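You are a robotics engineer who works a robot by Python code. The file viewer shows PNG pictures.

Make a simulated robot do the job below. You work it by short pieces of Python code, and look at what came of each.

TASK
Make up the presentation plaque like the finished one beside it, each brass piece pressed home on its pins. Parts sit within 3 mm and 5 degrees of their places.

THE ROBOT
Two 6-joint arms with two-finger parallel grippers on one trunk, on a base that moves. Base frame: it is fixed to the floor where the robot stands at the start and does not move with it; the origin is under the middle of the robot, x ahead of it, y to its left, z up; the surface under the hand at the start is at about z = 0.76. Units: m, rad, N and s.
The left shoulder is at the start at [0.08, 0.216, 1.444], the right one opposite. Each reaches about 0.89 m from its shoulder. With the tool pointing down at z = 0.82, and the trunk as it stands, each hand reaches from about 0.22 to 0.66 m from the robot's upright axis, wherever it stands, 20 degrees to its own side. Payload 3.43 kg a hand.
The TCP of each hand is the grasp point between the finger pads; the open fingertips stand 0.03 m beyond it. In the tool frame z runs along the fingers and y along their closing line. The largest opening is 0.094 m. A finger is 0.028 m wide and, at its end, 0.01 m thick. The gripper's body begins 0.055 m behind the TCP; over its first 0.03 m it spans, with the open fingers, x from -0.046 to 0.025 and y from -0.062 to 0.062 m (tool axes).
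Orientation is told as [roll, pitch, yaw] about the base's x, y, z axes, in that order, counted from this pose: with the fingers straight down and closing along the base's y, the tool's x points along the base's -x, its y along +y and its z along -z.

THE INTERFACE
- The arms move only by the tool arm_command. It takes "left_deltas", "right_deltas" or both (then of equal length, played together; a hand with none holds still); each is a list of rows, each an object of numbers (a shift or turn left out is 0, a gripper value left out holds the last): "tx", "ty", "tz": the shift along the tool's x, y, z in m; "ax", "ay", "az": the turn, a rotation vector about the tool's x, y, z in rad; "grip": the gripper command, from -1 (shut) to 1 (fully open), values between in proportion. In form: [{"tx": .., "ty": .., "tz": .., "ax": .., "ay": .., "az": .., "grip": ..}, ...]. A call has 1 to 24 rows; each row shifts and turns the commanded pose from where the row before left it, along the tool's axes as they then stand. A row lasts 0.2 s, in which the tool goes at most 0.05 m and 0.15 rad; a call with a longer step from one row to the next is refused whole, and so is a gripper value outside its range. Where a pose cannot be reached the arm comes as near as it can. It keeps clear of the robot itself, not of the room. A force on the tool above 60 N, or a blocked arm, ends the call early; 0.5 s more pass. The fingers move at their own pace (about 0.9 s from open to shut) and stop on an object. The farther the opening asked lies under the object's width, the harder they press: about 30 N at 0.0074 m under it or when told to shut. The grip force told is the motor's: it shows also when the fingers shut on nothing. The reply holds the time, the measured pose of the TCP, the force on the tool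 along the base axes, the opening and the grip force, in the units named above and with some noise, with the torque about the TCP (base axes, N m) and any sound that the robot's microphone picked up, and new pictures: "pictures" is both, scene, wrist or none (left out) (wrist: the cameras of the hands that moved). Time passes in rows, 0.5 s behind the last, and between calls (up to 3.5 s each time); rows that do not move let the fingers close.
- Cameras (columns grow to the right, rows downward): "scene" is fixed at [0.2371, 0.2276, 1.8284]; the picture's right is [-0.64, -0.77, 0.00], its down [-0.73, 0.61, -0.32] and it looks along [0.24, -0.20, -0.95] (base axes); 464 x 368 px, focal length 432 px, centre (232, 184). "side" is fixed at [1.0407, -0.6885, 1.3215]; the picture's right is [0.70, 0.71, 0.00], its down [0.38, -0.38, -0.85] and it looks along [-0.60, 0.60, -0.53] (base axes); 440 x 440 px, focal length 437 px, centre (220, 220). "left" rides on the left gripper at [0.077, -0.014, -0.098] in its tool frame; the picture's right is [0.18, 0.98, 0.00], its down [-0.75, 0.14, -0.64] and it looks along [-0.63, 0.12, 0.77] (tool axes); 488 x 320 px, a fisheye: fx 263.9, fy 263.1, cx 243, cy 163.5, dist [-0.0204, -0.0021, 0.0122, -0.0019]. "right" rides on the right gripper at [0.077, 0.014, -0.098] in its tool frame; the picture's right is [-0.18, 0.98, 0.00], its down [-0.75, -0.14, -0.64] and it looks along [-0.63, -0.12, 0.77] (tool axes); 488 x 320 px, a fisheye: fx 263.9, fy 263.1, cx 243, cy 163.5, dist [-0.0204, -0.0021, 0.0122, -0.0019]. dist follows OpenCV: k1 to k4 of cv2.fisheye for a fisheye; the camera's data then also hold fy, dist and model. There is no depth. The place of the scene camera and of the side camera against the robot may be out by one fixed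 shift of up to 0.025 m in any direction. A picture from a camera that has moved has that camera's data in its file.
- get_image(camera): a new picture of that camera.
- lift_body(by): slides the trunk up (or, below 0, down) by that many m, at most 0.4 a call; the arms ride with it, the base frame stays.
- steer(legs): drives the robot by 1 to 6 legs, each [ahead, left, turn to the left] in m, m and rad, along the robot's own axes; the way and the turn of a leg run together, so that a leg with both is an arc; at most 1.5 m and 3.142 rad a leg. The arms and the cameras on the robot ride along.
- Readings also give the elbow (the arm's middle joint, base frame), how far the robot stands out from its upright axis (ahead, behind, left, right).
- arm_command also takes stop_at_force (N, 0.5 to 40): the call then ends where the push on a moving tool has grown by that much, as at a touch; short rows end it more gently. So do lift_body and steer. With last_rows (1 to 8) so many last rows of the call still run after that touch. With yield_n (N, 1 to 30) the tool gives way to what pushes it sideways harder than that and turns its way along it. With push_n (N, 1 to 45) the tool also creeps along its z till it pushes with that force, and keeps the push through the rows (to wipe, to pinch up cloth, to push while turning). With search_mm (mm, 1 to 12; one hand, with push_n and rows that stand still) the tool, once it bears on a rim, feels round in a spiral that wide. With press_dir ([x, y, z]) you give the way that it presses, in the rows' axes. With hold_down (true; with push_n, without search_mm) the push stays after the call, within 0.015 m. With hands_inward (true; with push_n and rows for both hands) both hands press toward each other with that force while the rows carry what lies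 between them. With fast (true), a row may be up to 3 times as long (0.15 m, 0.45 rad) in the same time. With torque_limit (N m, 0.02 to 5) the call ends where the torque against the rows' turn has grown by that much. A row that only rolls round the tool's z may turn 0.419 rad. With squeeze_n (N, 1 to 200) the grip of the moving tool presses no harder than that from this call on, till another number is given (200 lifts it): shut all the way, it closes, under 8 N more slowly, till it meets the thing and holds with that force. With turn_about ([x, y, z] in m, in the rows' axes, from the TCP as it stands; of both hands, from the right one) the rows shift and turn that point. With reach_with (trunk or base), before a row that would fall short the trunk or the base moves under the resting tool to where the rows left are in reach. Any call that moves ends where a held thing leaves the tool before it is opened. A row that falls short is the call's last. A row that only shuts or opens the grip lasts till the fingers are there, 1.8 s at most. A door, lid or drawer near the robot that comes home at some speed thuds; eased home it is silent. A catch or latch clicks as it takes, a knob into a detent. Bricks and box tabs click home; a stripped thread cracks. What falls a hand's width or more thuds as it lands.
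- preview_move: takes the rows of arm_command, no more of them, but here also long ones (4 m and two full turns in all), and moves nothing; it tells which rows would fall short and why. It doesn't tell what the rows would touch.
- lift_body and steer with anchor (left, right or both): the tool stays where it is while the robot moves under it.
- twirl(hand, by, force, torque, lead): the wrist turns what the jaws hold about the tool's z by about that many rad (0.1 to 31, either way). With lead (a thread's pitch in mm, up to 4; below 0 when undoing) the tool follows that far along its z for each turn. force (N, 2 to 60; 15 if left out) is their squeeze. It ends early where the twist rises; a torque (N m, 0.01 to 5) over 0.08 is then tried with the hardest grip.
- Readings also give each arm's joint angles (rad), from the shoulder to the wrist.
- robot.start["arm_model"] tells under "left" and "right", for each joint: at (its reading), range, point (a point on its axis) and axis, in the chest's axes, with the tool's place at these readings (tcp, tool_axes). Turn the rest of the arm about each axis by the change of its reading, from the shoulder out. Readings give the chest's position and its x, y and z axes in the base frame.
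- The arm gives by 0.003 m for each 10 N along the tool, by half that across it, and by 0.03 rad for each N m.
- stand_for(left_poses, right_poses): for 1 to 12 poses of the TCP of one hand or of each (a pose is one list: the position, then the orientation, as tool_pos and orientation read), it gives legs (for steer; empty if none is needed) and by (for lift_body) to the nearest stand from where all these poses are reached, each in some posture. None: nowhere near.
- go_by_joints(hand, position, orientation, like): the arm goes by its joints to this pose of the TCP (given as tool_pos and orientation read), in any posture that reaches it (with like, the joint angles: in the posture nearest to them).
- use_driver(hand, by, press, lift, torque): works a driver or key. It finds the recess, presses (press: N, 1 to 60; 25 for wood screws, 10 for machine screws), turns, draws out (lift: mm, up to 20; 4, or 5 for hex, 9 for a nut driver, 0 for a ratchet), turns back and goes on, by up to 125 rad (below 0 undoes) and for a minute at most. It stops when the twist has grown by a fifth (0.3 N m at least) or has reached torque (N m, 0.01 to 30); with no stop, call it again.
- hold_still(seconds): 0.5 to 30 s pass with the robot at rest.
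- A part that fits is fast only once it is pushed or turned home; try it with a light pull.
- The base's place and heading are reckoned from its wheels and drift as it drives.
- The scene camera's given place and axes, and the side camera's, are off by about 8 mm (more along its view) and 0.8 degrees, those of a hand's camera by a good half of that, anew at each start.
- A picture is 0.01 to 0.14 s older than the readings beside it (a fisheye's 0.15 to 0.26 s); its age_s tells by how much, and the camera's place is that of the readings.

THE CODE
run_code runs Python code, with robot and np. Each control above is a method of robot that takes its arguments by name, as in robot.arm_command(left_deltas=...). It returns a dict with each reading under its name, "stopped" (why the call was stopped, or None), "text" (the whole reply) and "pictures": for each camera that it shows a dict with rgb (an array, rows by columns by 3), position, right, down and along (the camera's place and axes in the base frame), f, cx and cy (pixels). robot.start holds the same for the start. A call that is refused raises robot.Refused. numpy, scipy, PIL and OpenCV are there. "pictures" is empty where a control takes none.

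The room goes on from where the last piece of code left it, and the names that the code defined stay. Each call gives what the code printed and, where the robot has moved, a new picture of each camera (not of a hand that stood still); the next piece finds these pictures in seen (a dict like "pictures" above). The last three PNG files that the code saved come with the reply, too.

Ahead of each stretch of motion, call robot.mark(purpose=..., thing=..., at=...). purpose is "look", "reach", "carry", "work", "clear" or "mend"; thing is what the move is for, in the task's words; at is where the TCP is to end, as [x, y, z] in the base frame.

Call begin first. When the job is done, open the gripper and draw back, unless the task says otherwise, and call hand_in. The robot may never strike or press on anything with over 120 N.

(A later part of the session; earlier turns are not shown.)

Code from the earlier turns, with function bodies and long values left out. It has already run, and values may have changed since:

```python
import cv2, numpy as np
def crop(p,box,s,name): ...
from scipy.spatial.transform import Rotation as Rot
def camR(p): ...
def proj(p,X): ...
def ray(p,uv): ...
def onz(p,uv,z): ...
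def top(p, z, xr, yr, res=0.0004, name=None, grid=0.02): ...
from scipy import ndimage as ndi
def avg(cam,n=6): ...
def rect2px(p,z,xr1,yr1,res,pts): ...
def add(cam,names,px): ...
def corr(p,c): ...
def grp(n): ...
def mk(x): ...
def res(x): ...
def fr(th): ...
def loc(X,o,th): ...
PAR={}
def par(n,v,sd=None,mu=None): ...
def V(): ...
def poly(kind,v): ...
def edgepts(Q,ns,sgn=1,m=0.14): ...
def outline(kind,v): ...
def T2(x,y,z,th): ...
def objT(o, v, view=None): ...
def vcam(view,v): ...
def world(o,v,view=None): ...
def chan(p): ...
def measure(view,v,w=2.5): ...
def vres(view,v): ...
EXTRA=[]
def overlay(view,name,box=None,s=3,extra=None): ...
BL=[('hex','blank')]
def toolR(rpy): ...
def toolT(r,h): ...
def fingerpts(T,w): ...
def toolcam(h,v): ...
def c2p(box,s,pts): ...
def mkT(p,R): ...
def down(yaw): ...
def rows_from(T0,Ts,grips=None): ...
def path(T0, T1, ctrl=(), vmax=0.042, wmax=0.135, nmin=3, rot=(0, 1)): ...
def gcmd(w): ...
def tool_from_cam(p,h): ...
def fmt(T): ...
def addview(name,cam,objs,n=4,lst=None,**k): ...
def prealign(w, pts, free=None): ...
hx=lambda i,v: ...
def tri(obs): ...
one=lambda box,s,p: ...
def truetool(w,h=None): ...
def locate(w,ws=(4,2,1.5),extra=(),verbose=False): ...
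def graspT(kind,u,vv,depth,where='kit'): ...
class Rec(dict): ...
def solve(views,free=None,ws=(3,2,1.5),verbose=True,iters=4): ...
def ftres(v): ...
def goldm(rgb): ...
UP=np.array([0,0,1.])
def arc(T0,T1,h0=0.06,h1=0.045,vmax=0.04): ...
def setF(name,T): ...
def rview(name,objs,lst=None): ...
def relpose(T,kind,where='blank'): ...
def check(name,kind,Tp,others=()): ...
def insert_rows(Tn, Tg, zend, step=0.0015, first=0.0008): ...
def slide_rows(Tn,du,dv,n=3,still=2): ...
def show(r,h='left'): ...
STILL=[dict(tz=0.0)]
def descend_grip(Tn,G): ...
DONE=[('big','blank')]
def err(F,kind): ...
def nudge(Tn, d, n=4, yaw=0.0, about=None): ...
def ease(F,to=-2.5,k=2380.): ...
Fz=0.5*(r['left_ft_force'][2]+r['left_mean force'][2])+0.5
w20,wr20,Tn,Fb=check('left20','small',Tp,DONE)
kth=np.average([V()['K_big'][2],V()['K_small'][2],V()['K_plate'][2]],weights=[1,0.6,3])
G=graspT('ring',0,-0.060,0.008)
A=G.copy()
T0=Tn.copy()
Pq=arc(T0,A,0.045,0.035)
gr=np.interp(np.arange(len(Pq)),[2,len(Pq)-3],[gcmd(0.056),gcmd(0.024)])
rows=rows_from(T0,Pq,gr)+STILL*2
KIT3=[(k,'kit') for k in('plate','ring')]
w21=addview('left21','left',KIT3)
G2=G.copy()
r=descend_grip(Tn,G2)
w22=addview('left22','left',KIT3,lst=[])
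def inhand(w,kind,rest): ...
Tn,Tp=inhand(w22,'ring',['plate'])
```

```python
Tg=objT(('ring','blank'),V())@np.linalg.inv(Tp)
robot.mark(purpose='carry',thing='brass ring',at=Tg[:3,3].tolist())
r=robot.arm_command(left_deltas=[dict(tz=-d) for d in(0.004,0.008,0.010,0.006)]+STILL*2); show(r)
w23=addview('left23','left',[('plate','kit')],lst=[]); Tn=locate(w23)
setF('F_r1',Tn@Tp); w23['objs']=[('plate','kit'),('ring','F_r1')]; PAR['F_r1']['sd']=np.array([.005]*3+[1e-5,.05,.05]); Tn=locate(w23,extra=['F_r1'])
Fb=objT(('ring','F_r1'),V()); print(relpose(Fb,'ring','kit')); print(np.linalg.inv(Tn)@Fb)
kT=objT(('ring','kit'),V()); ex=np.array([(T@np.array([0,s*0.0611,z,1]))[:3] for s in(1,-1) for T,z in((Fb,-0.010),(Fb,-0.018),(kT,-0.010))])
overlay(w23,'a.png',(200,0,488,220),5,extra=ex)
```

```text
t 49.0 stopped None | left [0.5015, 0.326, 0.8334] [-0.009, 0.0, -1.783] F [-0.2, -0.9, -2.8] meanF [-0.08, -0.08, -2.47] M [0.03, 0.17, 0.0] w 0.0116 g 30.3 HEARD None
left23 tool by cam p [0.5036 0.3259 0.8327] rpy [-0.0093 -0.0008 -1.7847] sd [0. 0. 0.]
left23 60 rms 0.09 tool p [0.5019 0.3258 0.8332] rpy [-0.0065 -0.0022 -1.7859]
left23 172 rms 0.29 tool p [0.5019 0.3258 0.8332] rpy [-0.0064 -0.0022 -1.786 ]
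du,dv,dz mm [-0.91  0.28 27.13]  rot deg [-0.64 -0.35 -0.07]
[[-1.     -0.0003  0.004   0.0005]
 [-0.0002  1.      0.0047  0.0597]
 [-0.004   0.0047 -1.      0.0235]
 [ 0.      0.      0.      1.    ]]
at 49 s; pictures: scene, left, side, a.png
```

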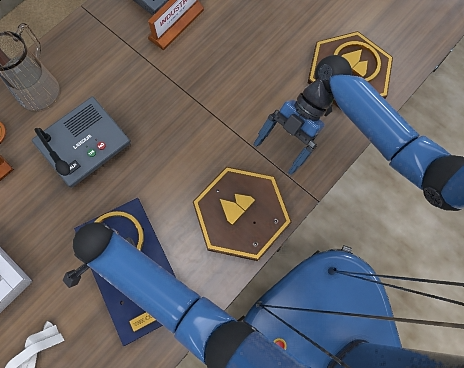

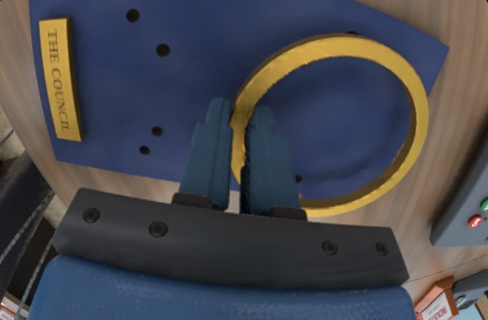

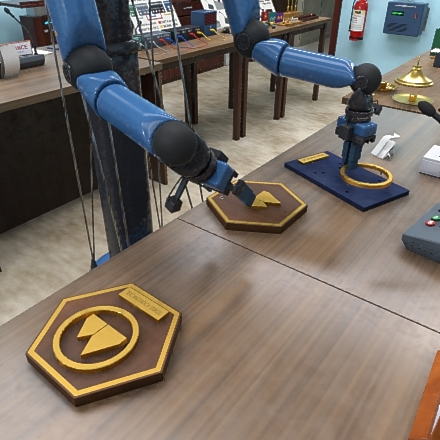

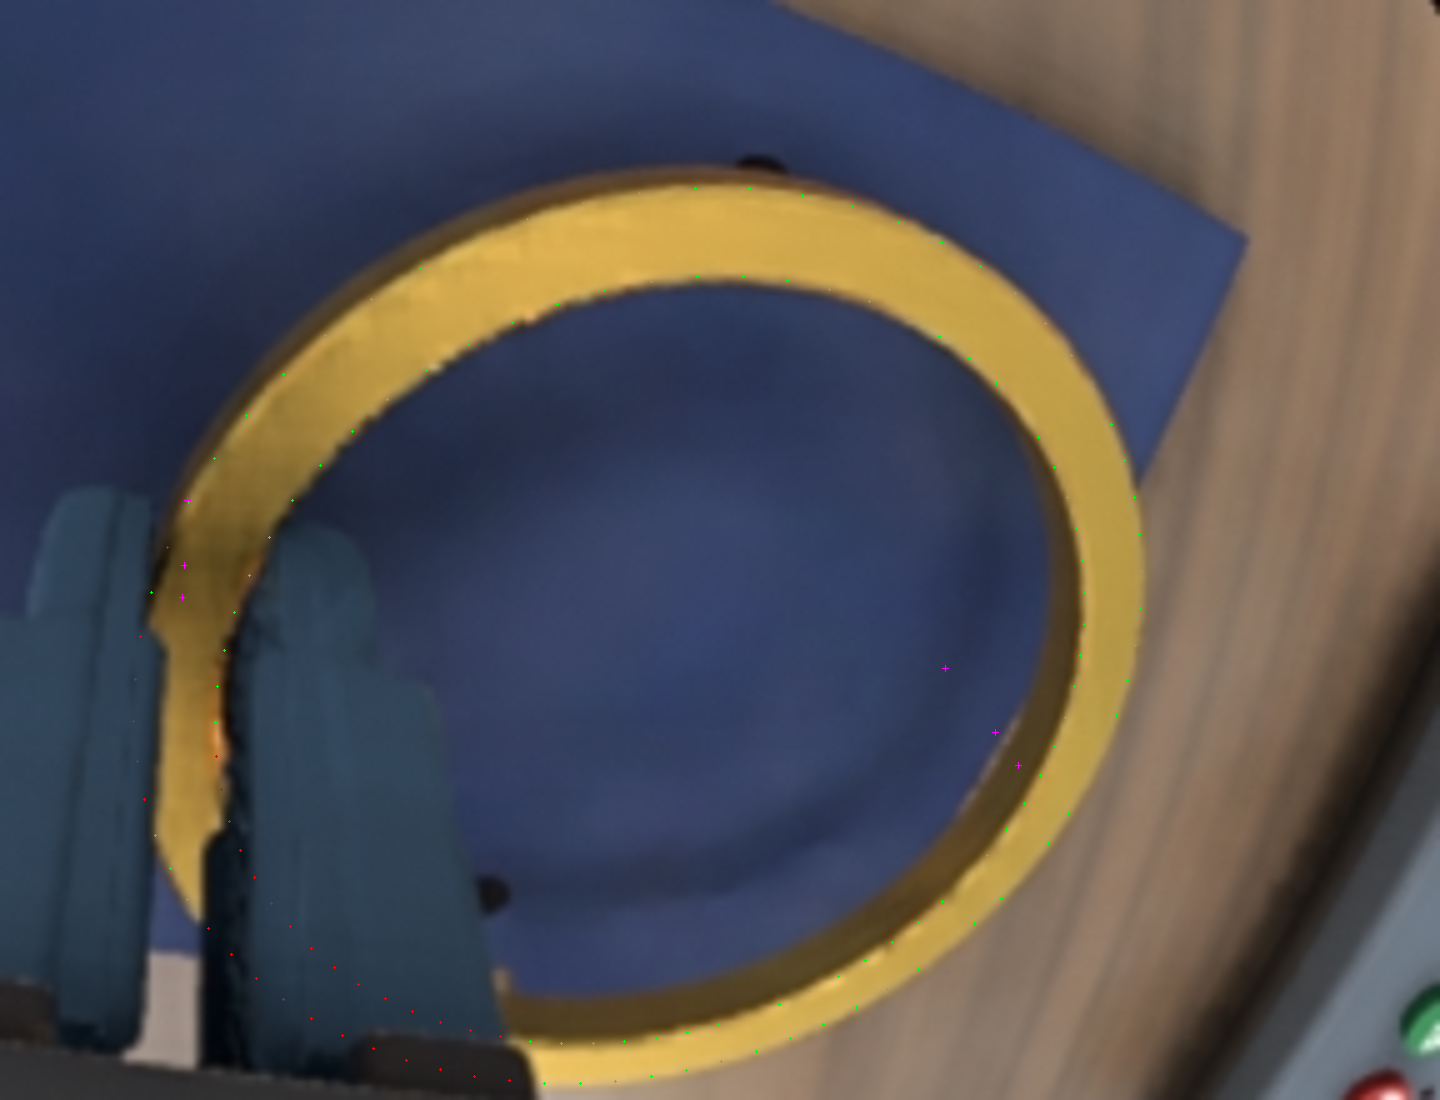

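```python
q=vcam(w23,V()); zm=V()['zk'][0]-0.010
hs=onz(q,c2p((200,0),5,[(761,178),(488,894)]),zm); kT=objT(('ring','kit'),V())
L=(hs-kT[:3,3])@kT[:3,:3]; print(L, np.degrees(np.arctan2(L[:,1],L[:,0])), np.hypot(L[:,0],L[:,1]))
hs2=onz(q,np.array([[133,16],[163,50],[157,131.5],[144.5,150]]),zm)
for k,H_ in(('big',hs2[:2]),('small',hs2[2:])):
    T=objT((k,'kit'),V()); print(k,((H_-T[:3,3])@T[:3,:3])[:,:2]+V()['L_'+k])
wsd=addview('side2','side',[('plate','kit')],lst=[]); wsc=addview('scene2','scene',[('plate','kit')],lst=[])
ex=np.array([(T@np.array([s*0.0611,0,z,1]))[:3] for s in(1,-1) for T,z in((Fb,-0.018),(kT,-0.010))])
overlay(w23,'a.png',(270,10,390,215),6,extra=ex); overlay(wsd,'b.png',(320,140,420,215),12,extra=ex); overlay(wsc,'c.png',(70,190,170,290),10,extra=ex)
```

```text
[[-0.0622  0.0004 -0.01  ]
 [ 0.061   0.0009 -0.01  ]] [179.669    0.8283] [0.0622 0.061 ]
big [[-0.0307  0.0035]
 [-0.0092  0.0253]]
small [[0.0138 0.013 ]
 [0.0336 0.0021]]
at 49 s; pictures: a.png, b.png, c.png
```

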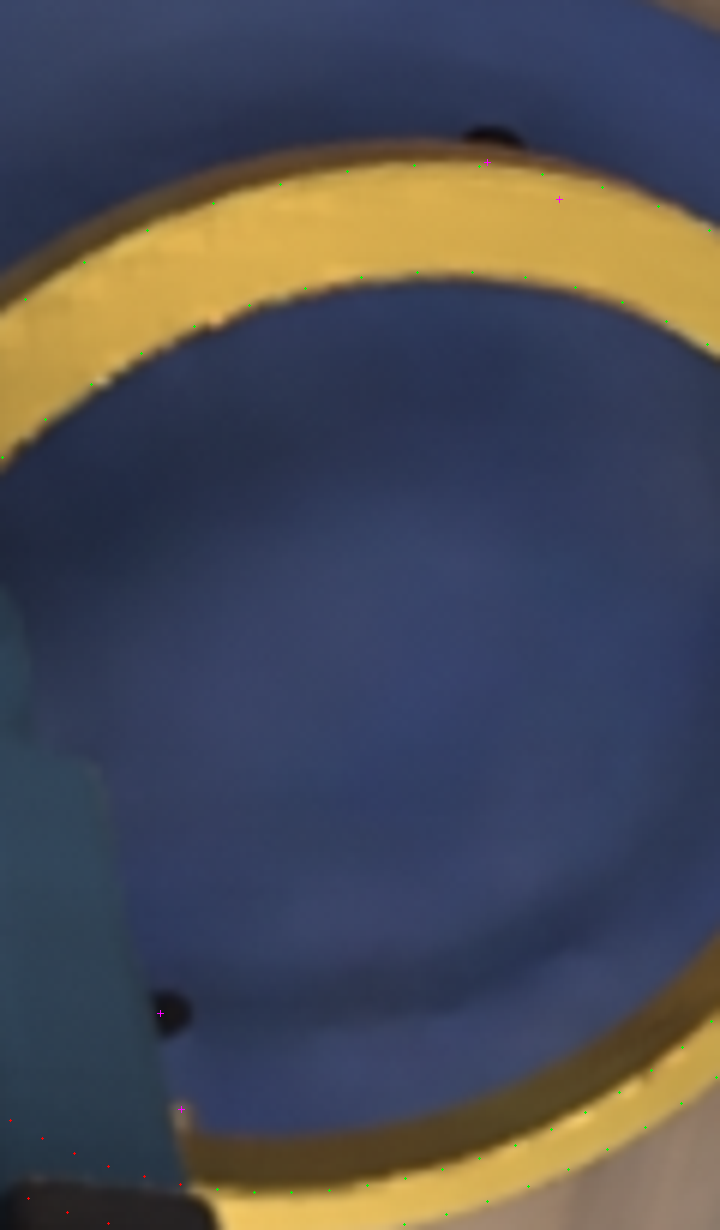

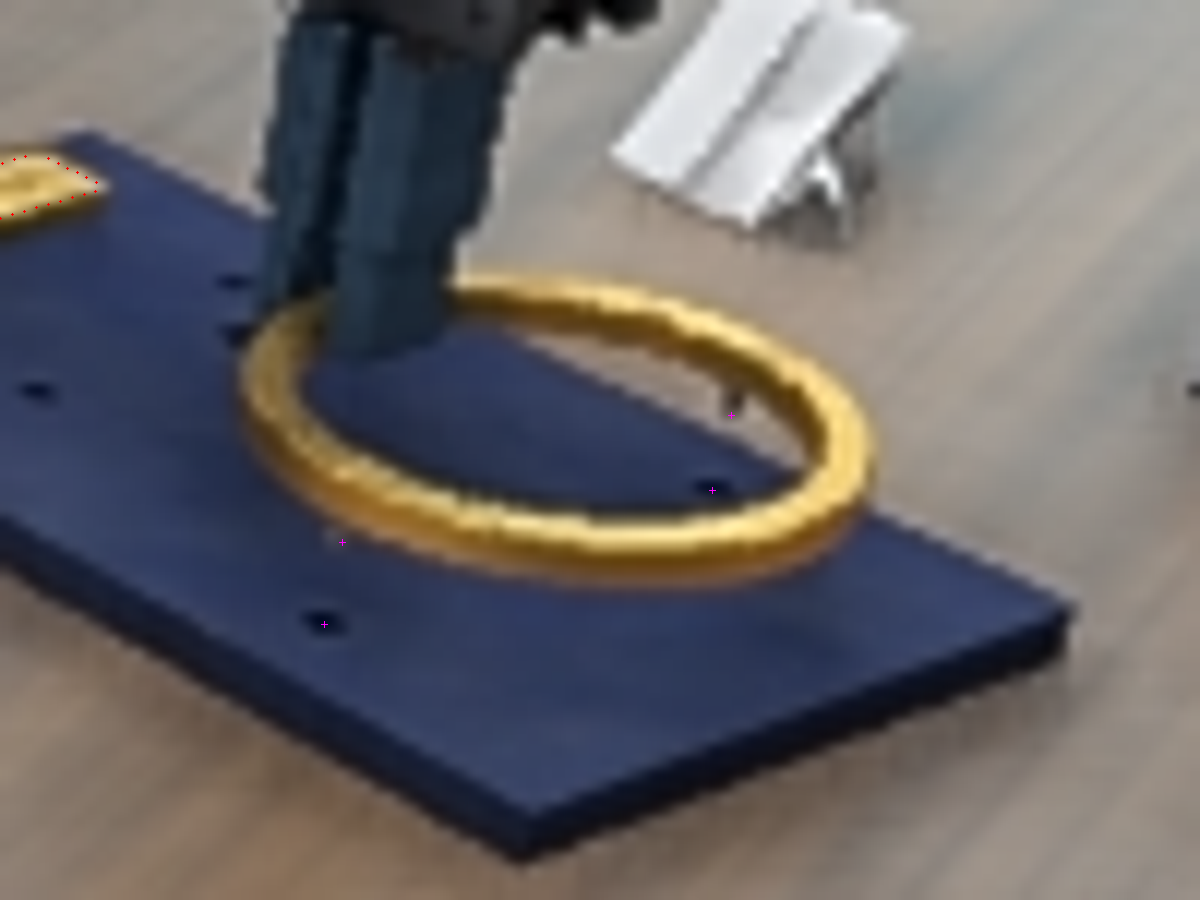

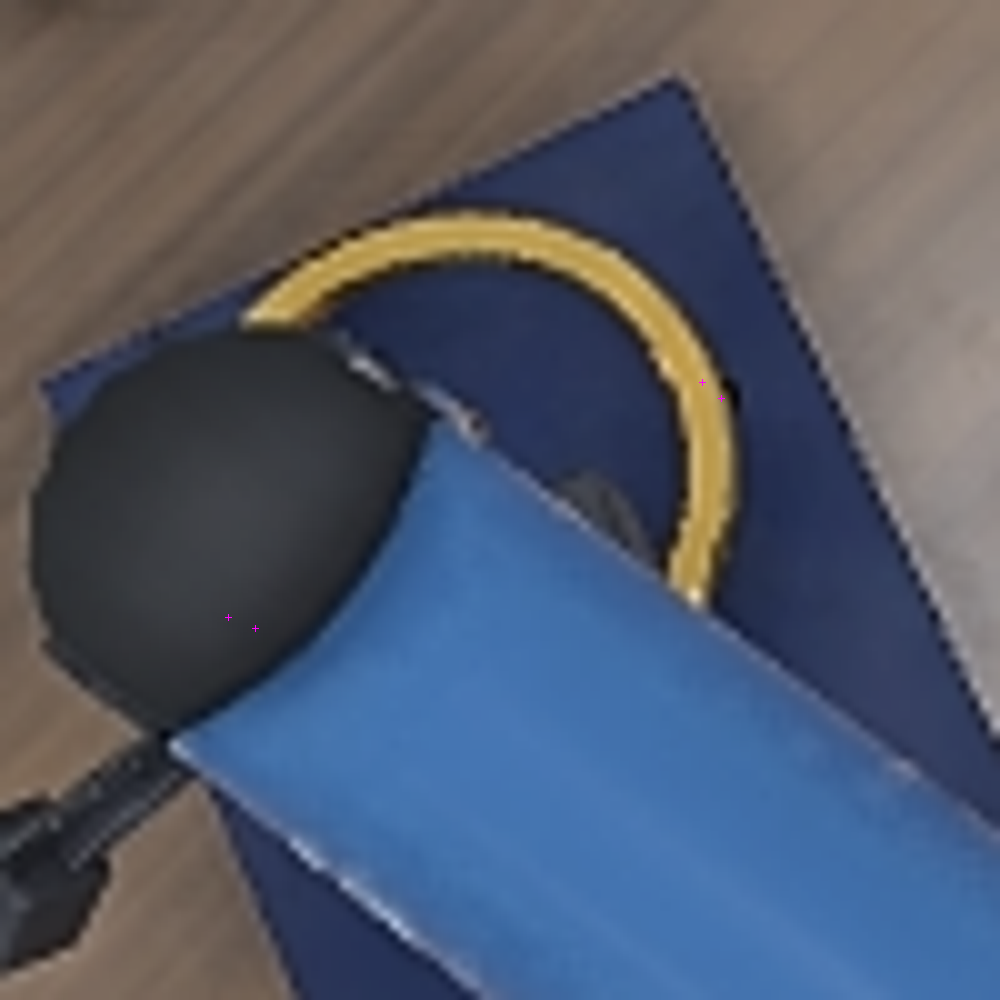

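```python
Rz=lambda a:mkT([0,0,0],Rot.from_rotvec([0,0,a]).as_matrix())
Tp=np.linalg.inv(Tn)@Fb@Rz(np.pi/2+np.radians(0.2))     # ring frame with v along its pins
Tp[:3,:3]=Tp[:3,:3]@Rot.from_rotvec([0,0,0]).as_matrix()
Tg=objT(('ring','blank'),V())@np.linalg.inv(Tp); print(fmt(Tg))
Hh=Tg.copy(); Hh[2,3]+=0.016
C=mkT(Tn[:3,3],toolR([0.0,-0.001,-1.785])); S=np.linalg.inv(C)@Tn; Hc=Hh@np.linalg.inv(S)
a,b=C[:3,3],Hc[:3,3]
Pq=path(C,Hc,ctrl=[a+UP*0.03,a+UP*0.04,b+UP*0.06,b+UP*0.045],vmax=0.03,wmax=0.12,rot=(0.03,0.88))
for T in Pq[-6:]: print(relpose(T@S@Tp,'ring'))
rows=rows_from(C,Pq)+STILL*2; print(len(rows),robot.preview_move(left_deltas=rows)['text'])
```

```text
p [0.4373 0.0998 0.8112] rpy [ 0.0047  0.004  -3.0002]
du,dv,dz mm [-35.53  24.96  57.74]  rot deg [-0.09  0.05  9.  ]
du,dv,dz mm [-18.72  12.1   52.68]  rot deg [-0.04  0.02  3.59]
du,dv,dz mm [-6.35  2.86 43.93]  rot deg [-0.  0. -0.]
du,dv,dz mm [-0.98  0.44 32.14]  rot deg [-0.  0. -0.]
du,dv,dz mm [-0.05  0.02 22.19]  rot deg [-0.  0. -0.]
du,dv,dz mm [ 0.  0. 16.]  rot deg [-0.  0. -0.]
19 every row is in reach
at 49 s; pictures: scene, side
```

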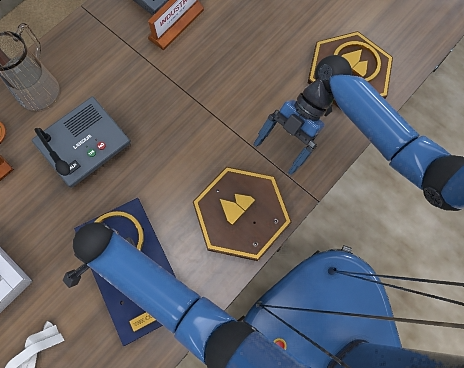

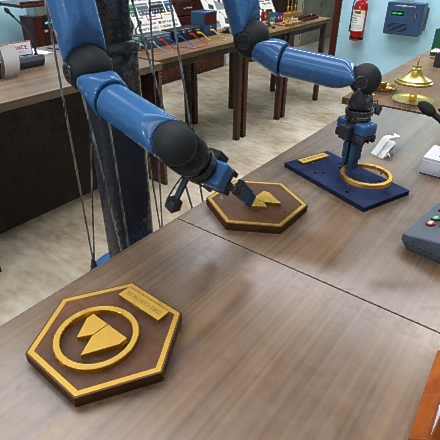

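```python
robot.mark(purpose='carry',thing='brass ring',at=Tg[:3,3].tolist())
r=robot.arm_command(left_deltas=rows); show(r)
DONE=[('big','blank'),('small','blank')]
def check(name,kind,Tp,others=()):
    w=addview(name,'left',BL+list(others),lst=[]); T=locate(w); print('by hand  ',relpose(T@Tp,kind))
    fn='F_'+name; setF(fn,T@Tp)
    if kind=='ring': PAR[fn]['sd'][3]=1e-5
    w['objs']=BL+list(others)+[(kind,fn)]; wr=rview(name+'r',BL+list(others)+[(kind,fn)])
    sv=EXTRA[:]; EXTRA[:]=[]; solve([w,wr],free=[w['jit'],wr['jit'],fn],ws=(2.5,1.5),verbose=False); EXTRA[:]=sv
    F=objT((kind,fn),V()); print('by both  ',relpose(F,kind)); return w,wr,truetool(w),F
w24,wr24,Tn,Fb=check('left24','ring',Tp,DONE)
def ringpins(F): return np.array([(F@np.array([0,s*0.0611,z,1]))[:3] for s in(1,-1) for z in(-0.010,-0.018)])
overlay(w24,'a.png',(140,0,488,230),4,extra=ringpins(Fb));overlay(wr24,'b.png',(170,50,320,130),10,extra=ringpins(Fb))
```

```text
t 53.0 stopped None | left [0.4385, 0.0995, 0.8296] [0.007, 0.002, -3.002] F [0.2, -0.4, -2.4] meanF [0.4, -0.33, -3.26] M [0.17, 0.01, -0.01] w 0.0116 g 29.9 HEARD None
left24 tool by cam p [0.4376 0.1009 0.8275] rpy [ 0.0068  0.0013 -3.0031] sd [0. 0. 0.]
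left24 223 rms 0.24 tool p [0.4383 0.1006 0.8272] rpy [ 0.0079  0.0074 -2.9934]
by hand   du,dv,dz mm [-0.51  1.58 16.09]  rot deg [ 0.2  -0.18  0.39]
by both   du,dv,dz mm [-0.74  1.68 16.78]  rot deg [0.62 0.52 0.39]
at 53 s; pictures: scene, left, side, a.png, b.png
```

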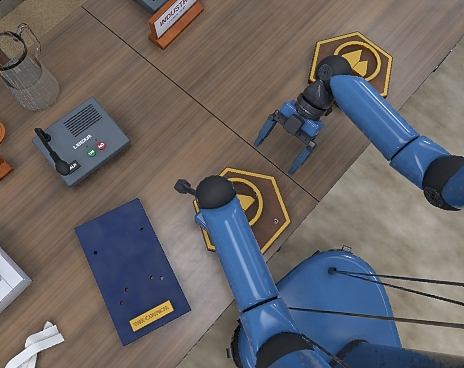

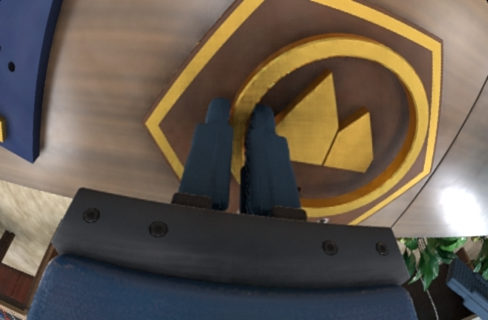

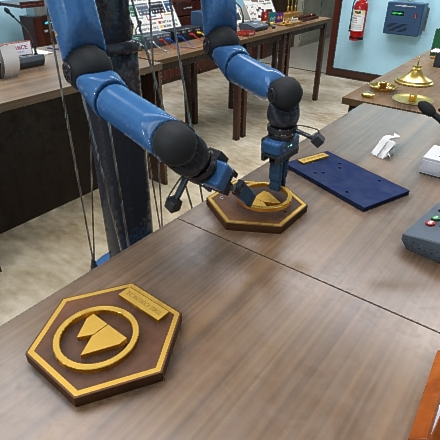

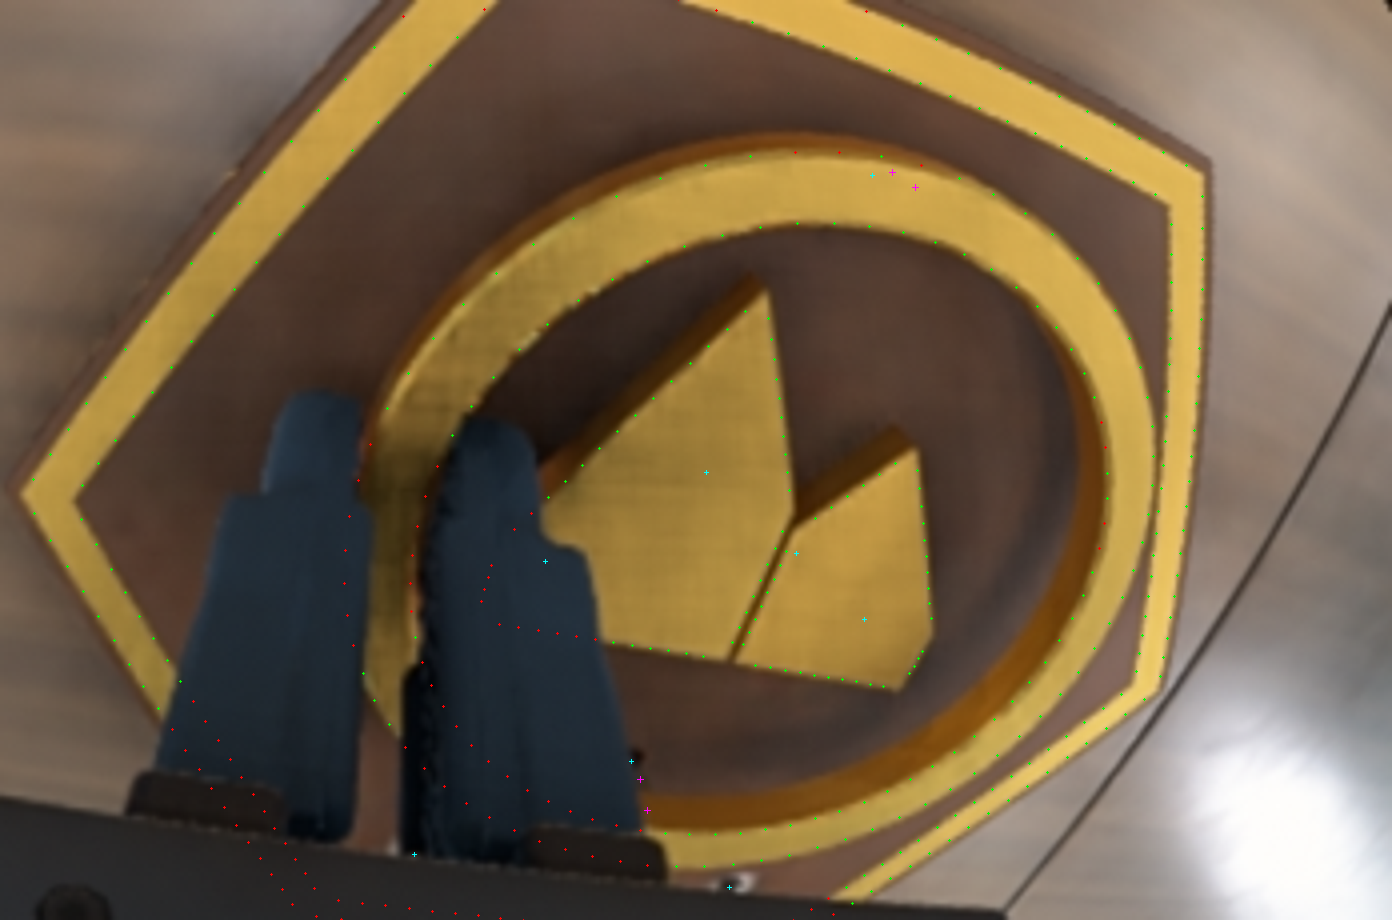

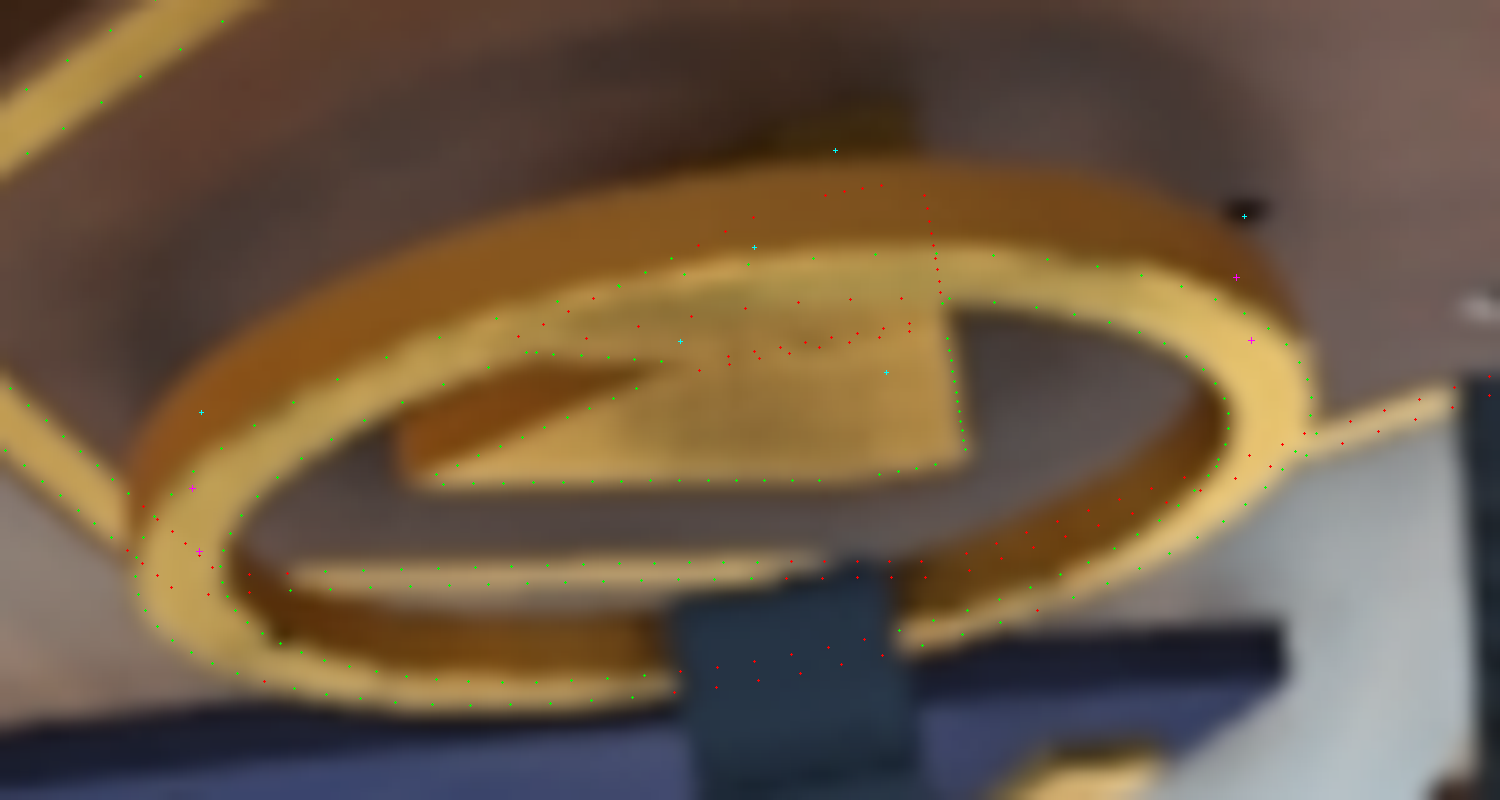

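```python
_measure=measure
def solidmask(view,v,o,th=0.010):
    q=vcam(view,v); T=objT(o,v,view); H,W=view['p']['rgb'].shape[:2]; m=np.zeros((H*4,W*4),np.uint8)
    if o[0]=='ring':
        a=np.linspace(0,2*np.pi,73); e=np.stack([np.cos(a),np.sin(a)],-1); ro,ri=v['ring']
        quads=[np.array([e[i]*ro,e[i+1]*ro,e[i+1]*ri,e[i]*ri]) for i in range(72)]
    else: quads=[poly(o[0],v)]
    for Q in quads:
        X=np.vstack([np.c_[Q,np.full(len(Q),z),np.ones(len(Q))] for z in(0,-th)])@T.T
        cv2.fillConvexPoly(m,cv2.convexHull(np.round((proj(q,X[:,:3])+.5)*4-.5).astype(np.int32)),1)
    return cv2.resize(m.astype(np.float32),(W,H),interpolation=cv2.INTER_AREA)>0.3
def measure(view,v,w=2.5):
    _measure(view,v,w)
    if view['cam'] not in('left','right'): return
    F=view['p']['f32']; fing=(F[...,2]>F[...,0]*1.25)&(F[...,1]>F[...,2]*0.68)&(F[...,0]<85)|((F.max(-1)-F.min(-1)<10)&(F.max(-1)<75))
    fing=ndi.binary_dilation(ndi.binary_opening(fing,iterations=2),iterations=3)
    held=[o for o in view['objs'] if o[1].startswith('F')]
    ms={o:ndi.binary_dilation(solidmask(view,v,o),iterations=3) for o in view['objs'] if o[0]!='hex' and o[1]!='model'}
    for o in list(view['m']):
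        idx,tg,nn=view['m'][o]; ii=np.round(tg).astype(int); bad=np.zeros(len(idx),bool)
        if not(o in held and o[0]!='ring'): bad|=fing[ii[:,1],ii[:,0]]
        for o2,m in ms.items():
            if o2!=o and(o2 in held or o not in held): bad|=m[ii[:,1],ii[:,0]]
        if bad.all(): del view['m'][o]
        else: view['m'][o]=(idx[~bad],tg[~bad],nn[~bad])
wsc=addview('scene3','scene',[('hex','B_now')],lst=[],hw='B_now'); par('B_now',V()['blank'],0.02)
wsd=addview('side3','side',[('hex','B_now')],lst=[],hw='B_now')
sv=EXTRA[:]; EXTRA[:]=[]; solve([wsc,wsd],free=['B_now'],ws=(2,1.5)); EXTRA[:]=sv; print(V()['blank'])
EXTRA[:]=[]; solve([w24,wr24],free=[w24['jit'],wr24['jit'],'F_left24'],ws=(1.5,),verbose=True); EXTRA[:]=sv
Fb=objT(('ring','F_left24'),V()); Tn=truetool(w24); print(relpose(Fb,'ring'),fmt(Tn)); print(np.linalg.inv(Tn)@Fb,Tp)
F23=objT(('ring','F_r1'),V())@Rz(np.pi/2+np.radians(0.2))
a=np.linspace(0,2*np.pi,12,endpoint=False)
ex=np.array([(F23@np.array([0.002*np.cos(t),-0.0611+0.002*np.sin(t),z,1]))[:3] for t in a for z in(-0.018,)])
overlay(w23,'a.png',(285,170,325,210),24,extra=ex); overlay(w24,'b.png',(140,0,488,230),4,extra=ringpins(Fb))
```

```text
scene3 147 rms px 0.198 med 0.071 
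side3 187 rms px 0.313 med 0.175 
B_now [0.4249 0.0373 0.1459] +- [0.0001 0.0001 0.0015]
[0.4262 0.0376 0.1446]
left24 293 rms px 0.324 med 0.166 [-0.0001 -0.0001 -0.0002  0.005   0.0059 -0.0055]
left24r 314 rms px 0.268 med 0.121 [-0.001  -0.0002  0.      0.0007 -0.0011  0.0008]
F_left24 [0.4478 0.0417 0.8048 0.1514 0.0108 0.0089] +- [0.     0.0001 0.0001 0.     0.0009 0.0009]
du,dv,dz mm [-0.77  1.68 16.8 ]  rot deg [0.62 0.51 0.39] p [0.4384 0.1005 0.8272] rpy [ 0.0069  0.0064 -2.9951]
[[ 0.005   1.     -0.0044  0.0006]
 [ 0.9999 -0.0049  0.0158  0.0594]
 [ 0.0158 -0.0044 -0.9999  0.0228]
 [ 0.      0.      0.      1.    ]] [[ 0.0032  1.      0.004   0.0005]
 [ 1.     -0.0032  0.0047  0.0597]
 [ 0.0048  0.0039 -1.      0.0235]
 [ 0.      0.      0.      1.    ]]
at 53 s; pictures: a.png, b.png
```

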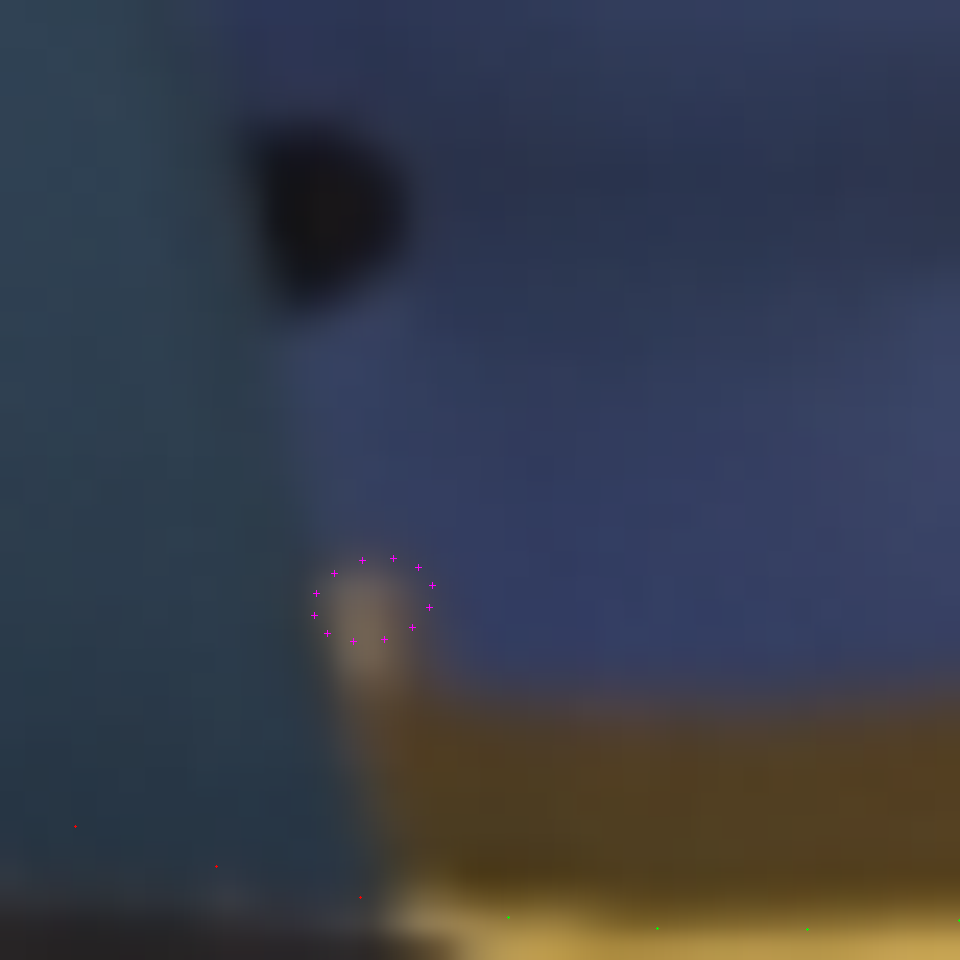

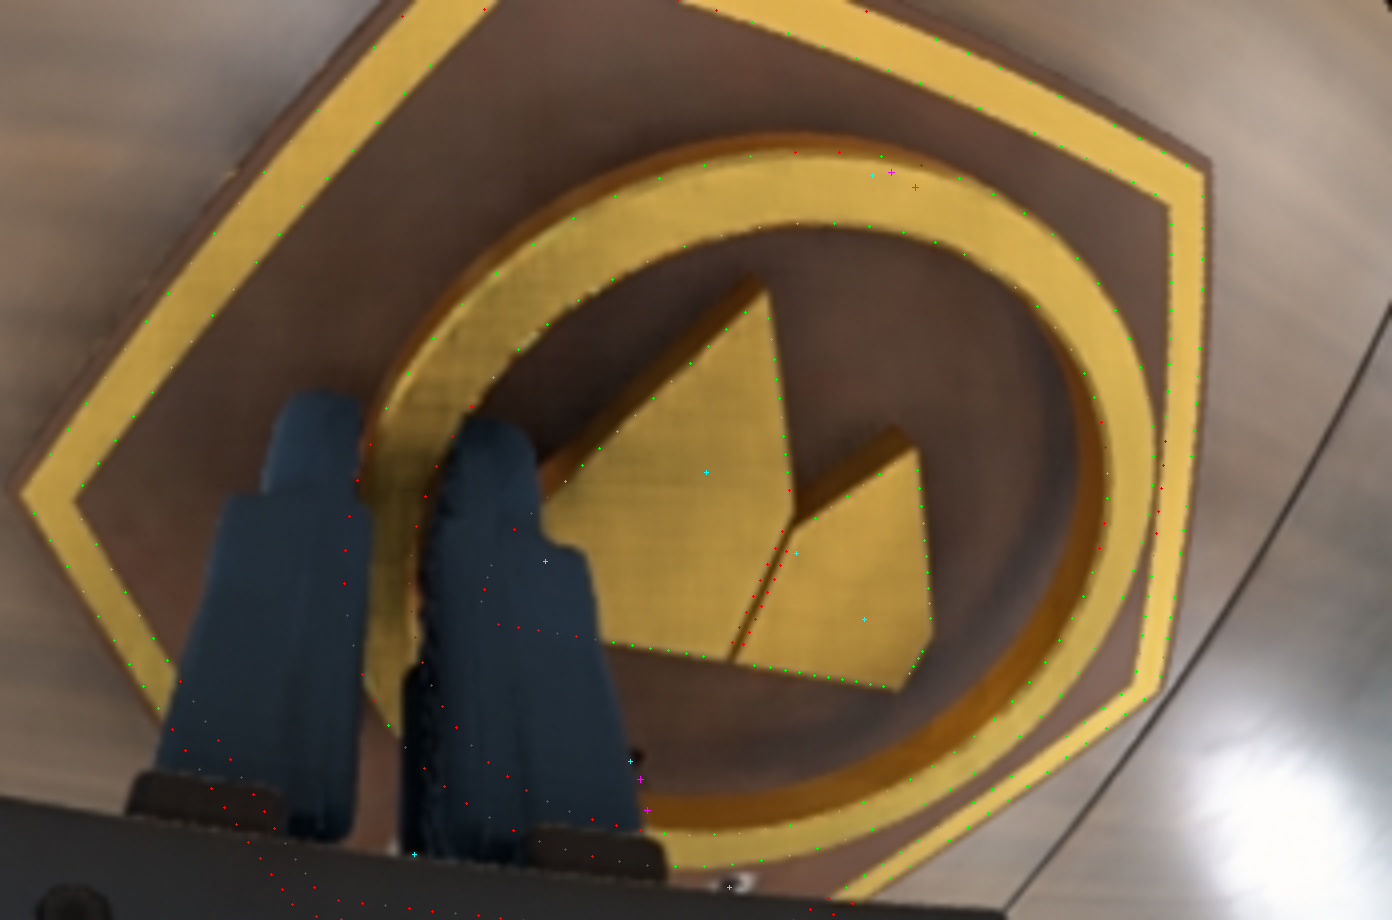

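```python
robot.mark(purpose='work',thing='brass ring',at=Tg[:3,3].tolist())
r=robot.arm_command(left_deltas=nudge(Tn,[0.0006,-0.0015,-0.0072],yaw=np.radians(-0.3),about=Fb[:3,3])+STILL*2,stop_at_force=3); show(r)
w25,wr25,Tn,Fb=check('left25','ring',Tp,DONE)
overlay(w25,'a.png',(140,0,488,230),4,extra=ringpins(Fb));overlay(wr25,'b.png',(170,50,320,130),10,extra=ringpins(Fb))
```

```text
t 54.4 stopped None | left [0.4364, 0.099, 0.8207] [0.007, 0.002, -3.004] F [-1.0, -0.1, -3.5] meanF [-0.47, 0.22, -2.72] M [0.22, 0.01, -0.01] w 0.0116 g 29.5 HEARD None
left25 tool by cam p [0.4374 0.0986 0.8195] rpy [ 0.0075  0.0026 -3.0045] sd [0. 0. 0.]
left25 202 rms 0.19 tool p [0.4359 0.0986 0.8192] rpy [ 0.0068  0.0007 -3.0035]
by hand   du,dv,dz mm [ 1.07 -1.79  8.12]  rot deg [-0.19 -0.12 -0.19]
by both   du,dv,dz mm [ 0.96 -1.74  8.59]  rot deg [ 0.19  0.58 -0.19]
at 54 s; pictures: scene, left, side, a.png, b.png
```

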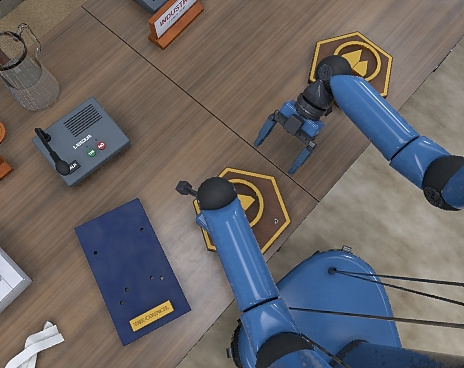

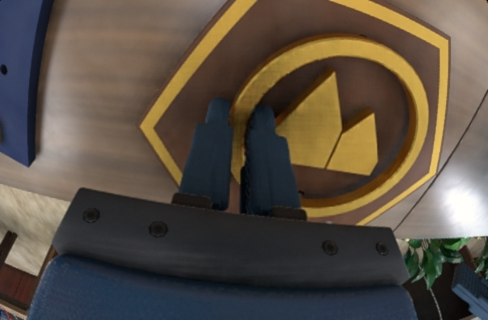

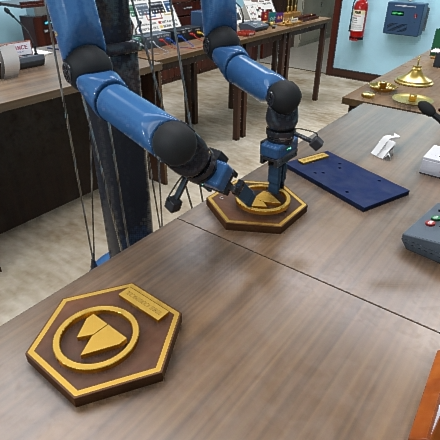

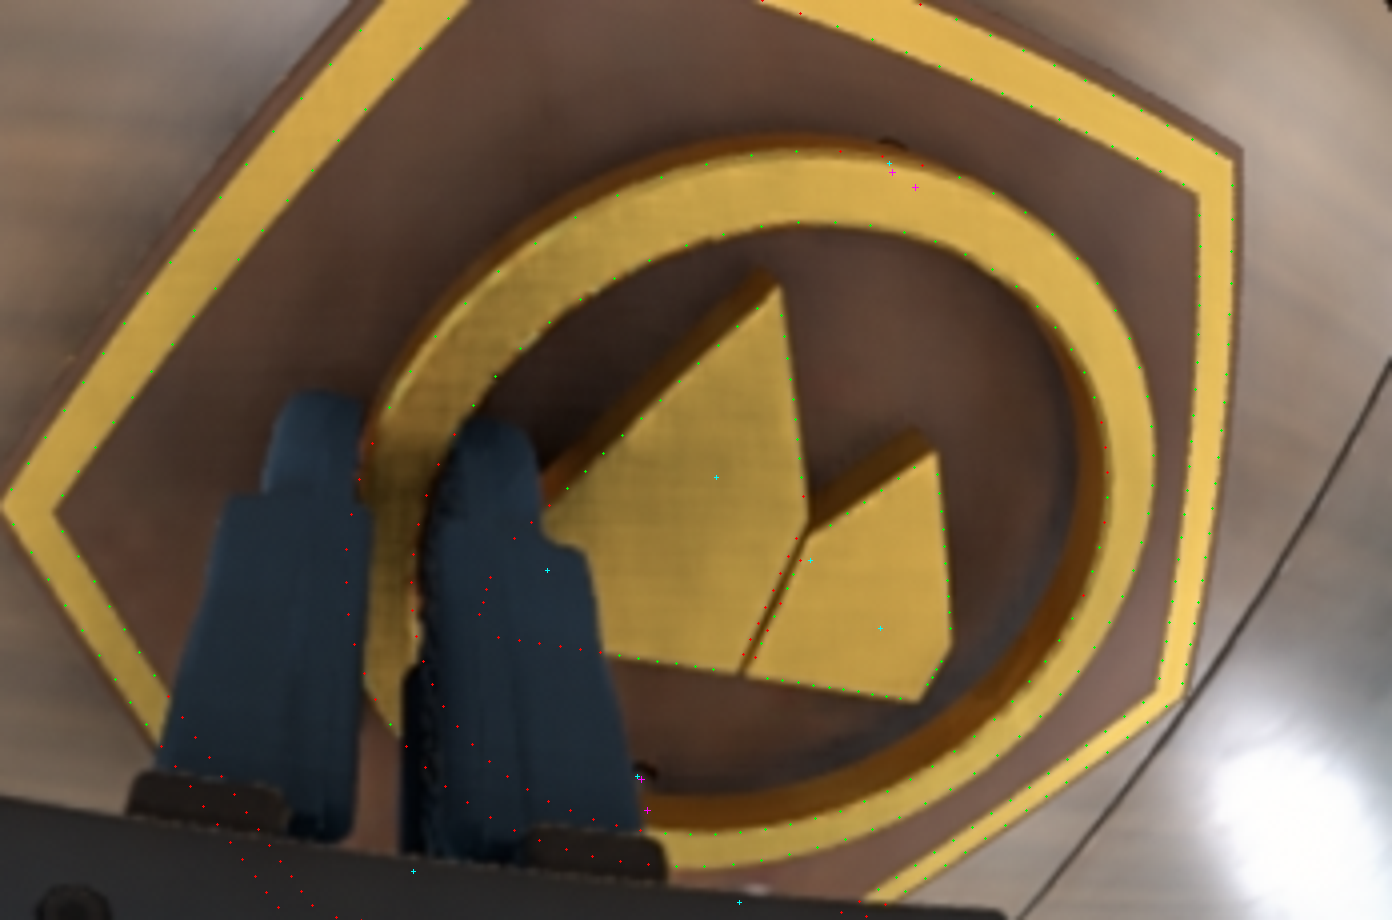

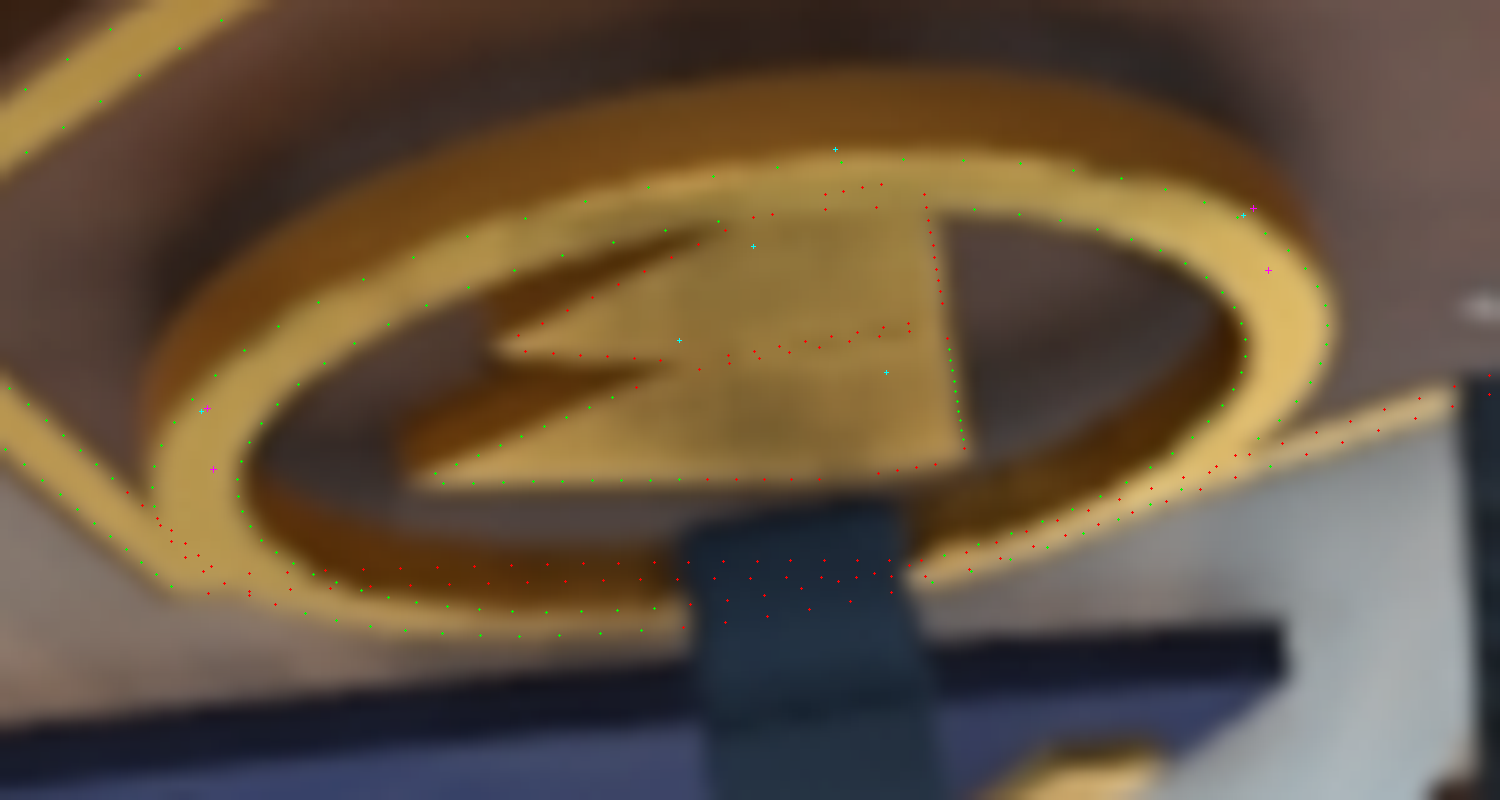

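```python
r=robot.arm_command(left_deltas=slide_rows(Tn,-0.0008,0.0014,2,3)); show(r)
w26,wr26,Tn,Fb=check('left26','ring',Tp,DONE)
```

```text
t 55.5 stopped None | left [0.4372, 0.1011, 0.8216] [0.008, 0.002, -3.001] F [-0.7, -1.9, -2.9] meanF [0.0, -1.57, -2.64] M [0.13, 0.09, 0.07] w 0.0116 g 29.9 HEARD None
left26 tool by cam p [0.4376 0.0997 0.8205] rpy [ 0.01    0.0033 -3.0029] sd [0. 0. 0.]
left26 201 rms 0.16 tool p [0.4374 0.0994 0.8196] rpy [ 0.0104  0.0008 -2.9982]
by hand   du,dv,dz mm [0.53 0.16 8.64]  rot deg [-0.18 -0.32  0.11]
by both   du,dv,dz mm [0.44 0.36 9.21]  rot deg [0.17 0.51 0.11]
at 56 s; pictures: scene, side
```

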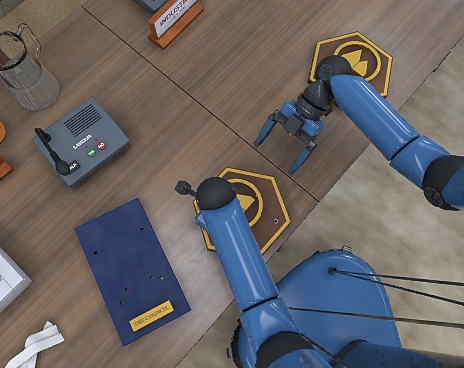

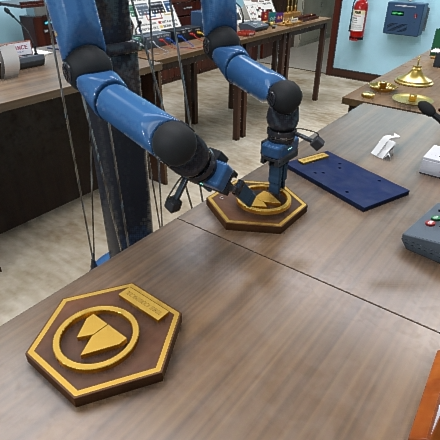

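```python
r=robot.arm_command(left_deltas=slide_rows(Tn,-0.0003,-0.0001,1,6),push_n=8); show(r)
w27,wr27,Tn,Fb=check('left27','ring',Tp,DONE)
overlay(w27,'a.png',(140,0,488,230),4,extra=ringpins(Fb));overlay(wr27,'b.png',(170,50,320,130),10,extra=ringpins(Fb))
```

```text
t 57.1 stopped None | left [0.4372, 0.1, 0.8157] [0.016, 0.005, -2.998] F [0.9, 0.9, 4.7] meanF [0.79, -0.61, 1.92] M [-0.17, 0.01, 0.11] w 0.0116 g 30.2 HEARD None
left27 tool by cam p [0.4368 0.1001 0.8159] rpy [ 0.0193  0.0016 -3.0003] sd [0. 0. 0.]
left27 201 rms 0.18 tool p [0.4366 0.1004 0.8148] rpy [ 0.0184  0.0007 -2.9938]
by hand   du,dv,dz mm [-0.3  -0.23  4.36]  rot deg [-0.18 -0.78  0.36]
by both   du,dv,dz mm [-0.58  0.06  5.96]  rot deg [ 0.27 -1.26  0.36]
at 57 s; pictures: scene, left, side, a.png, b.png
```

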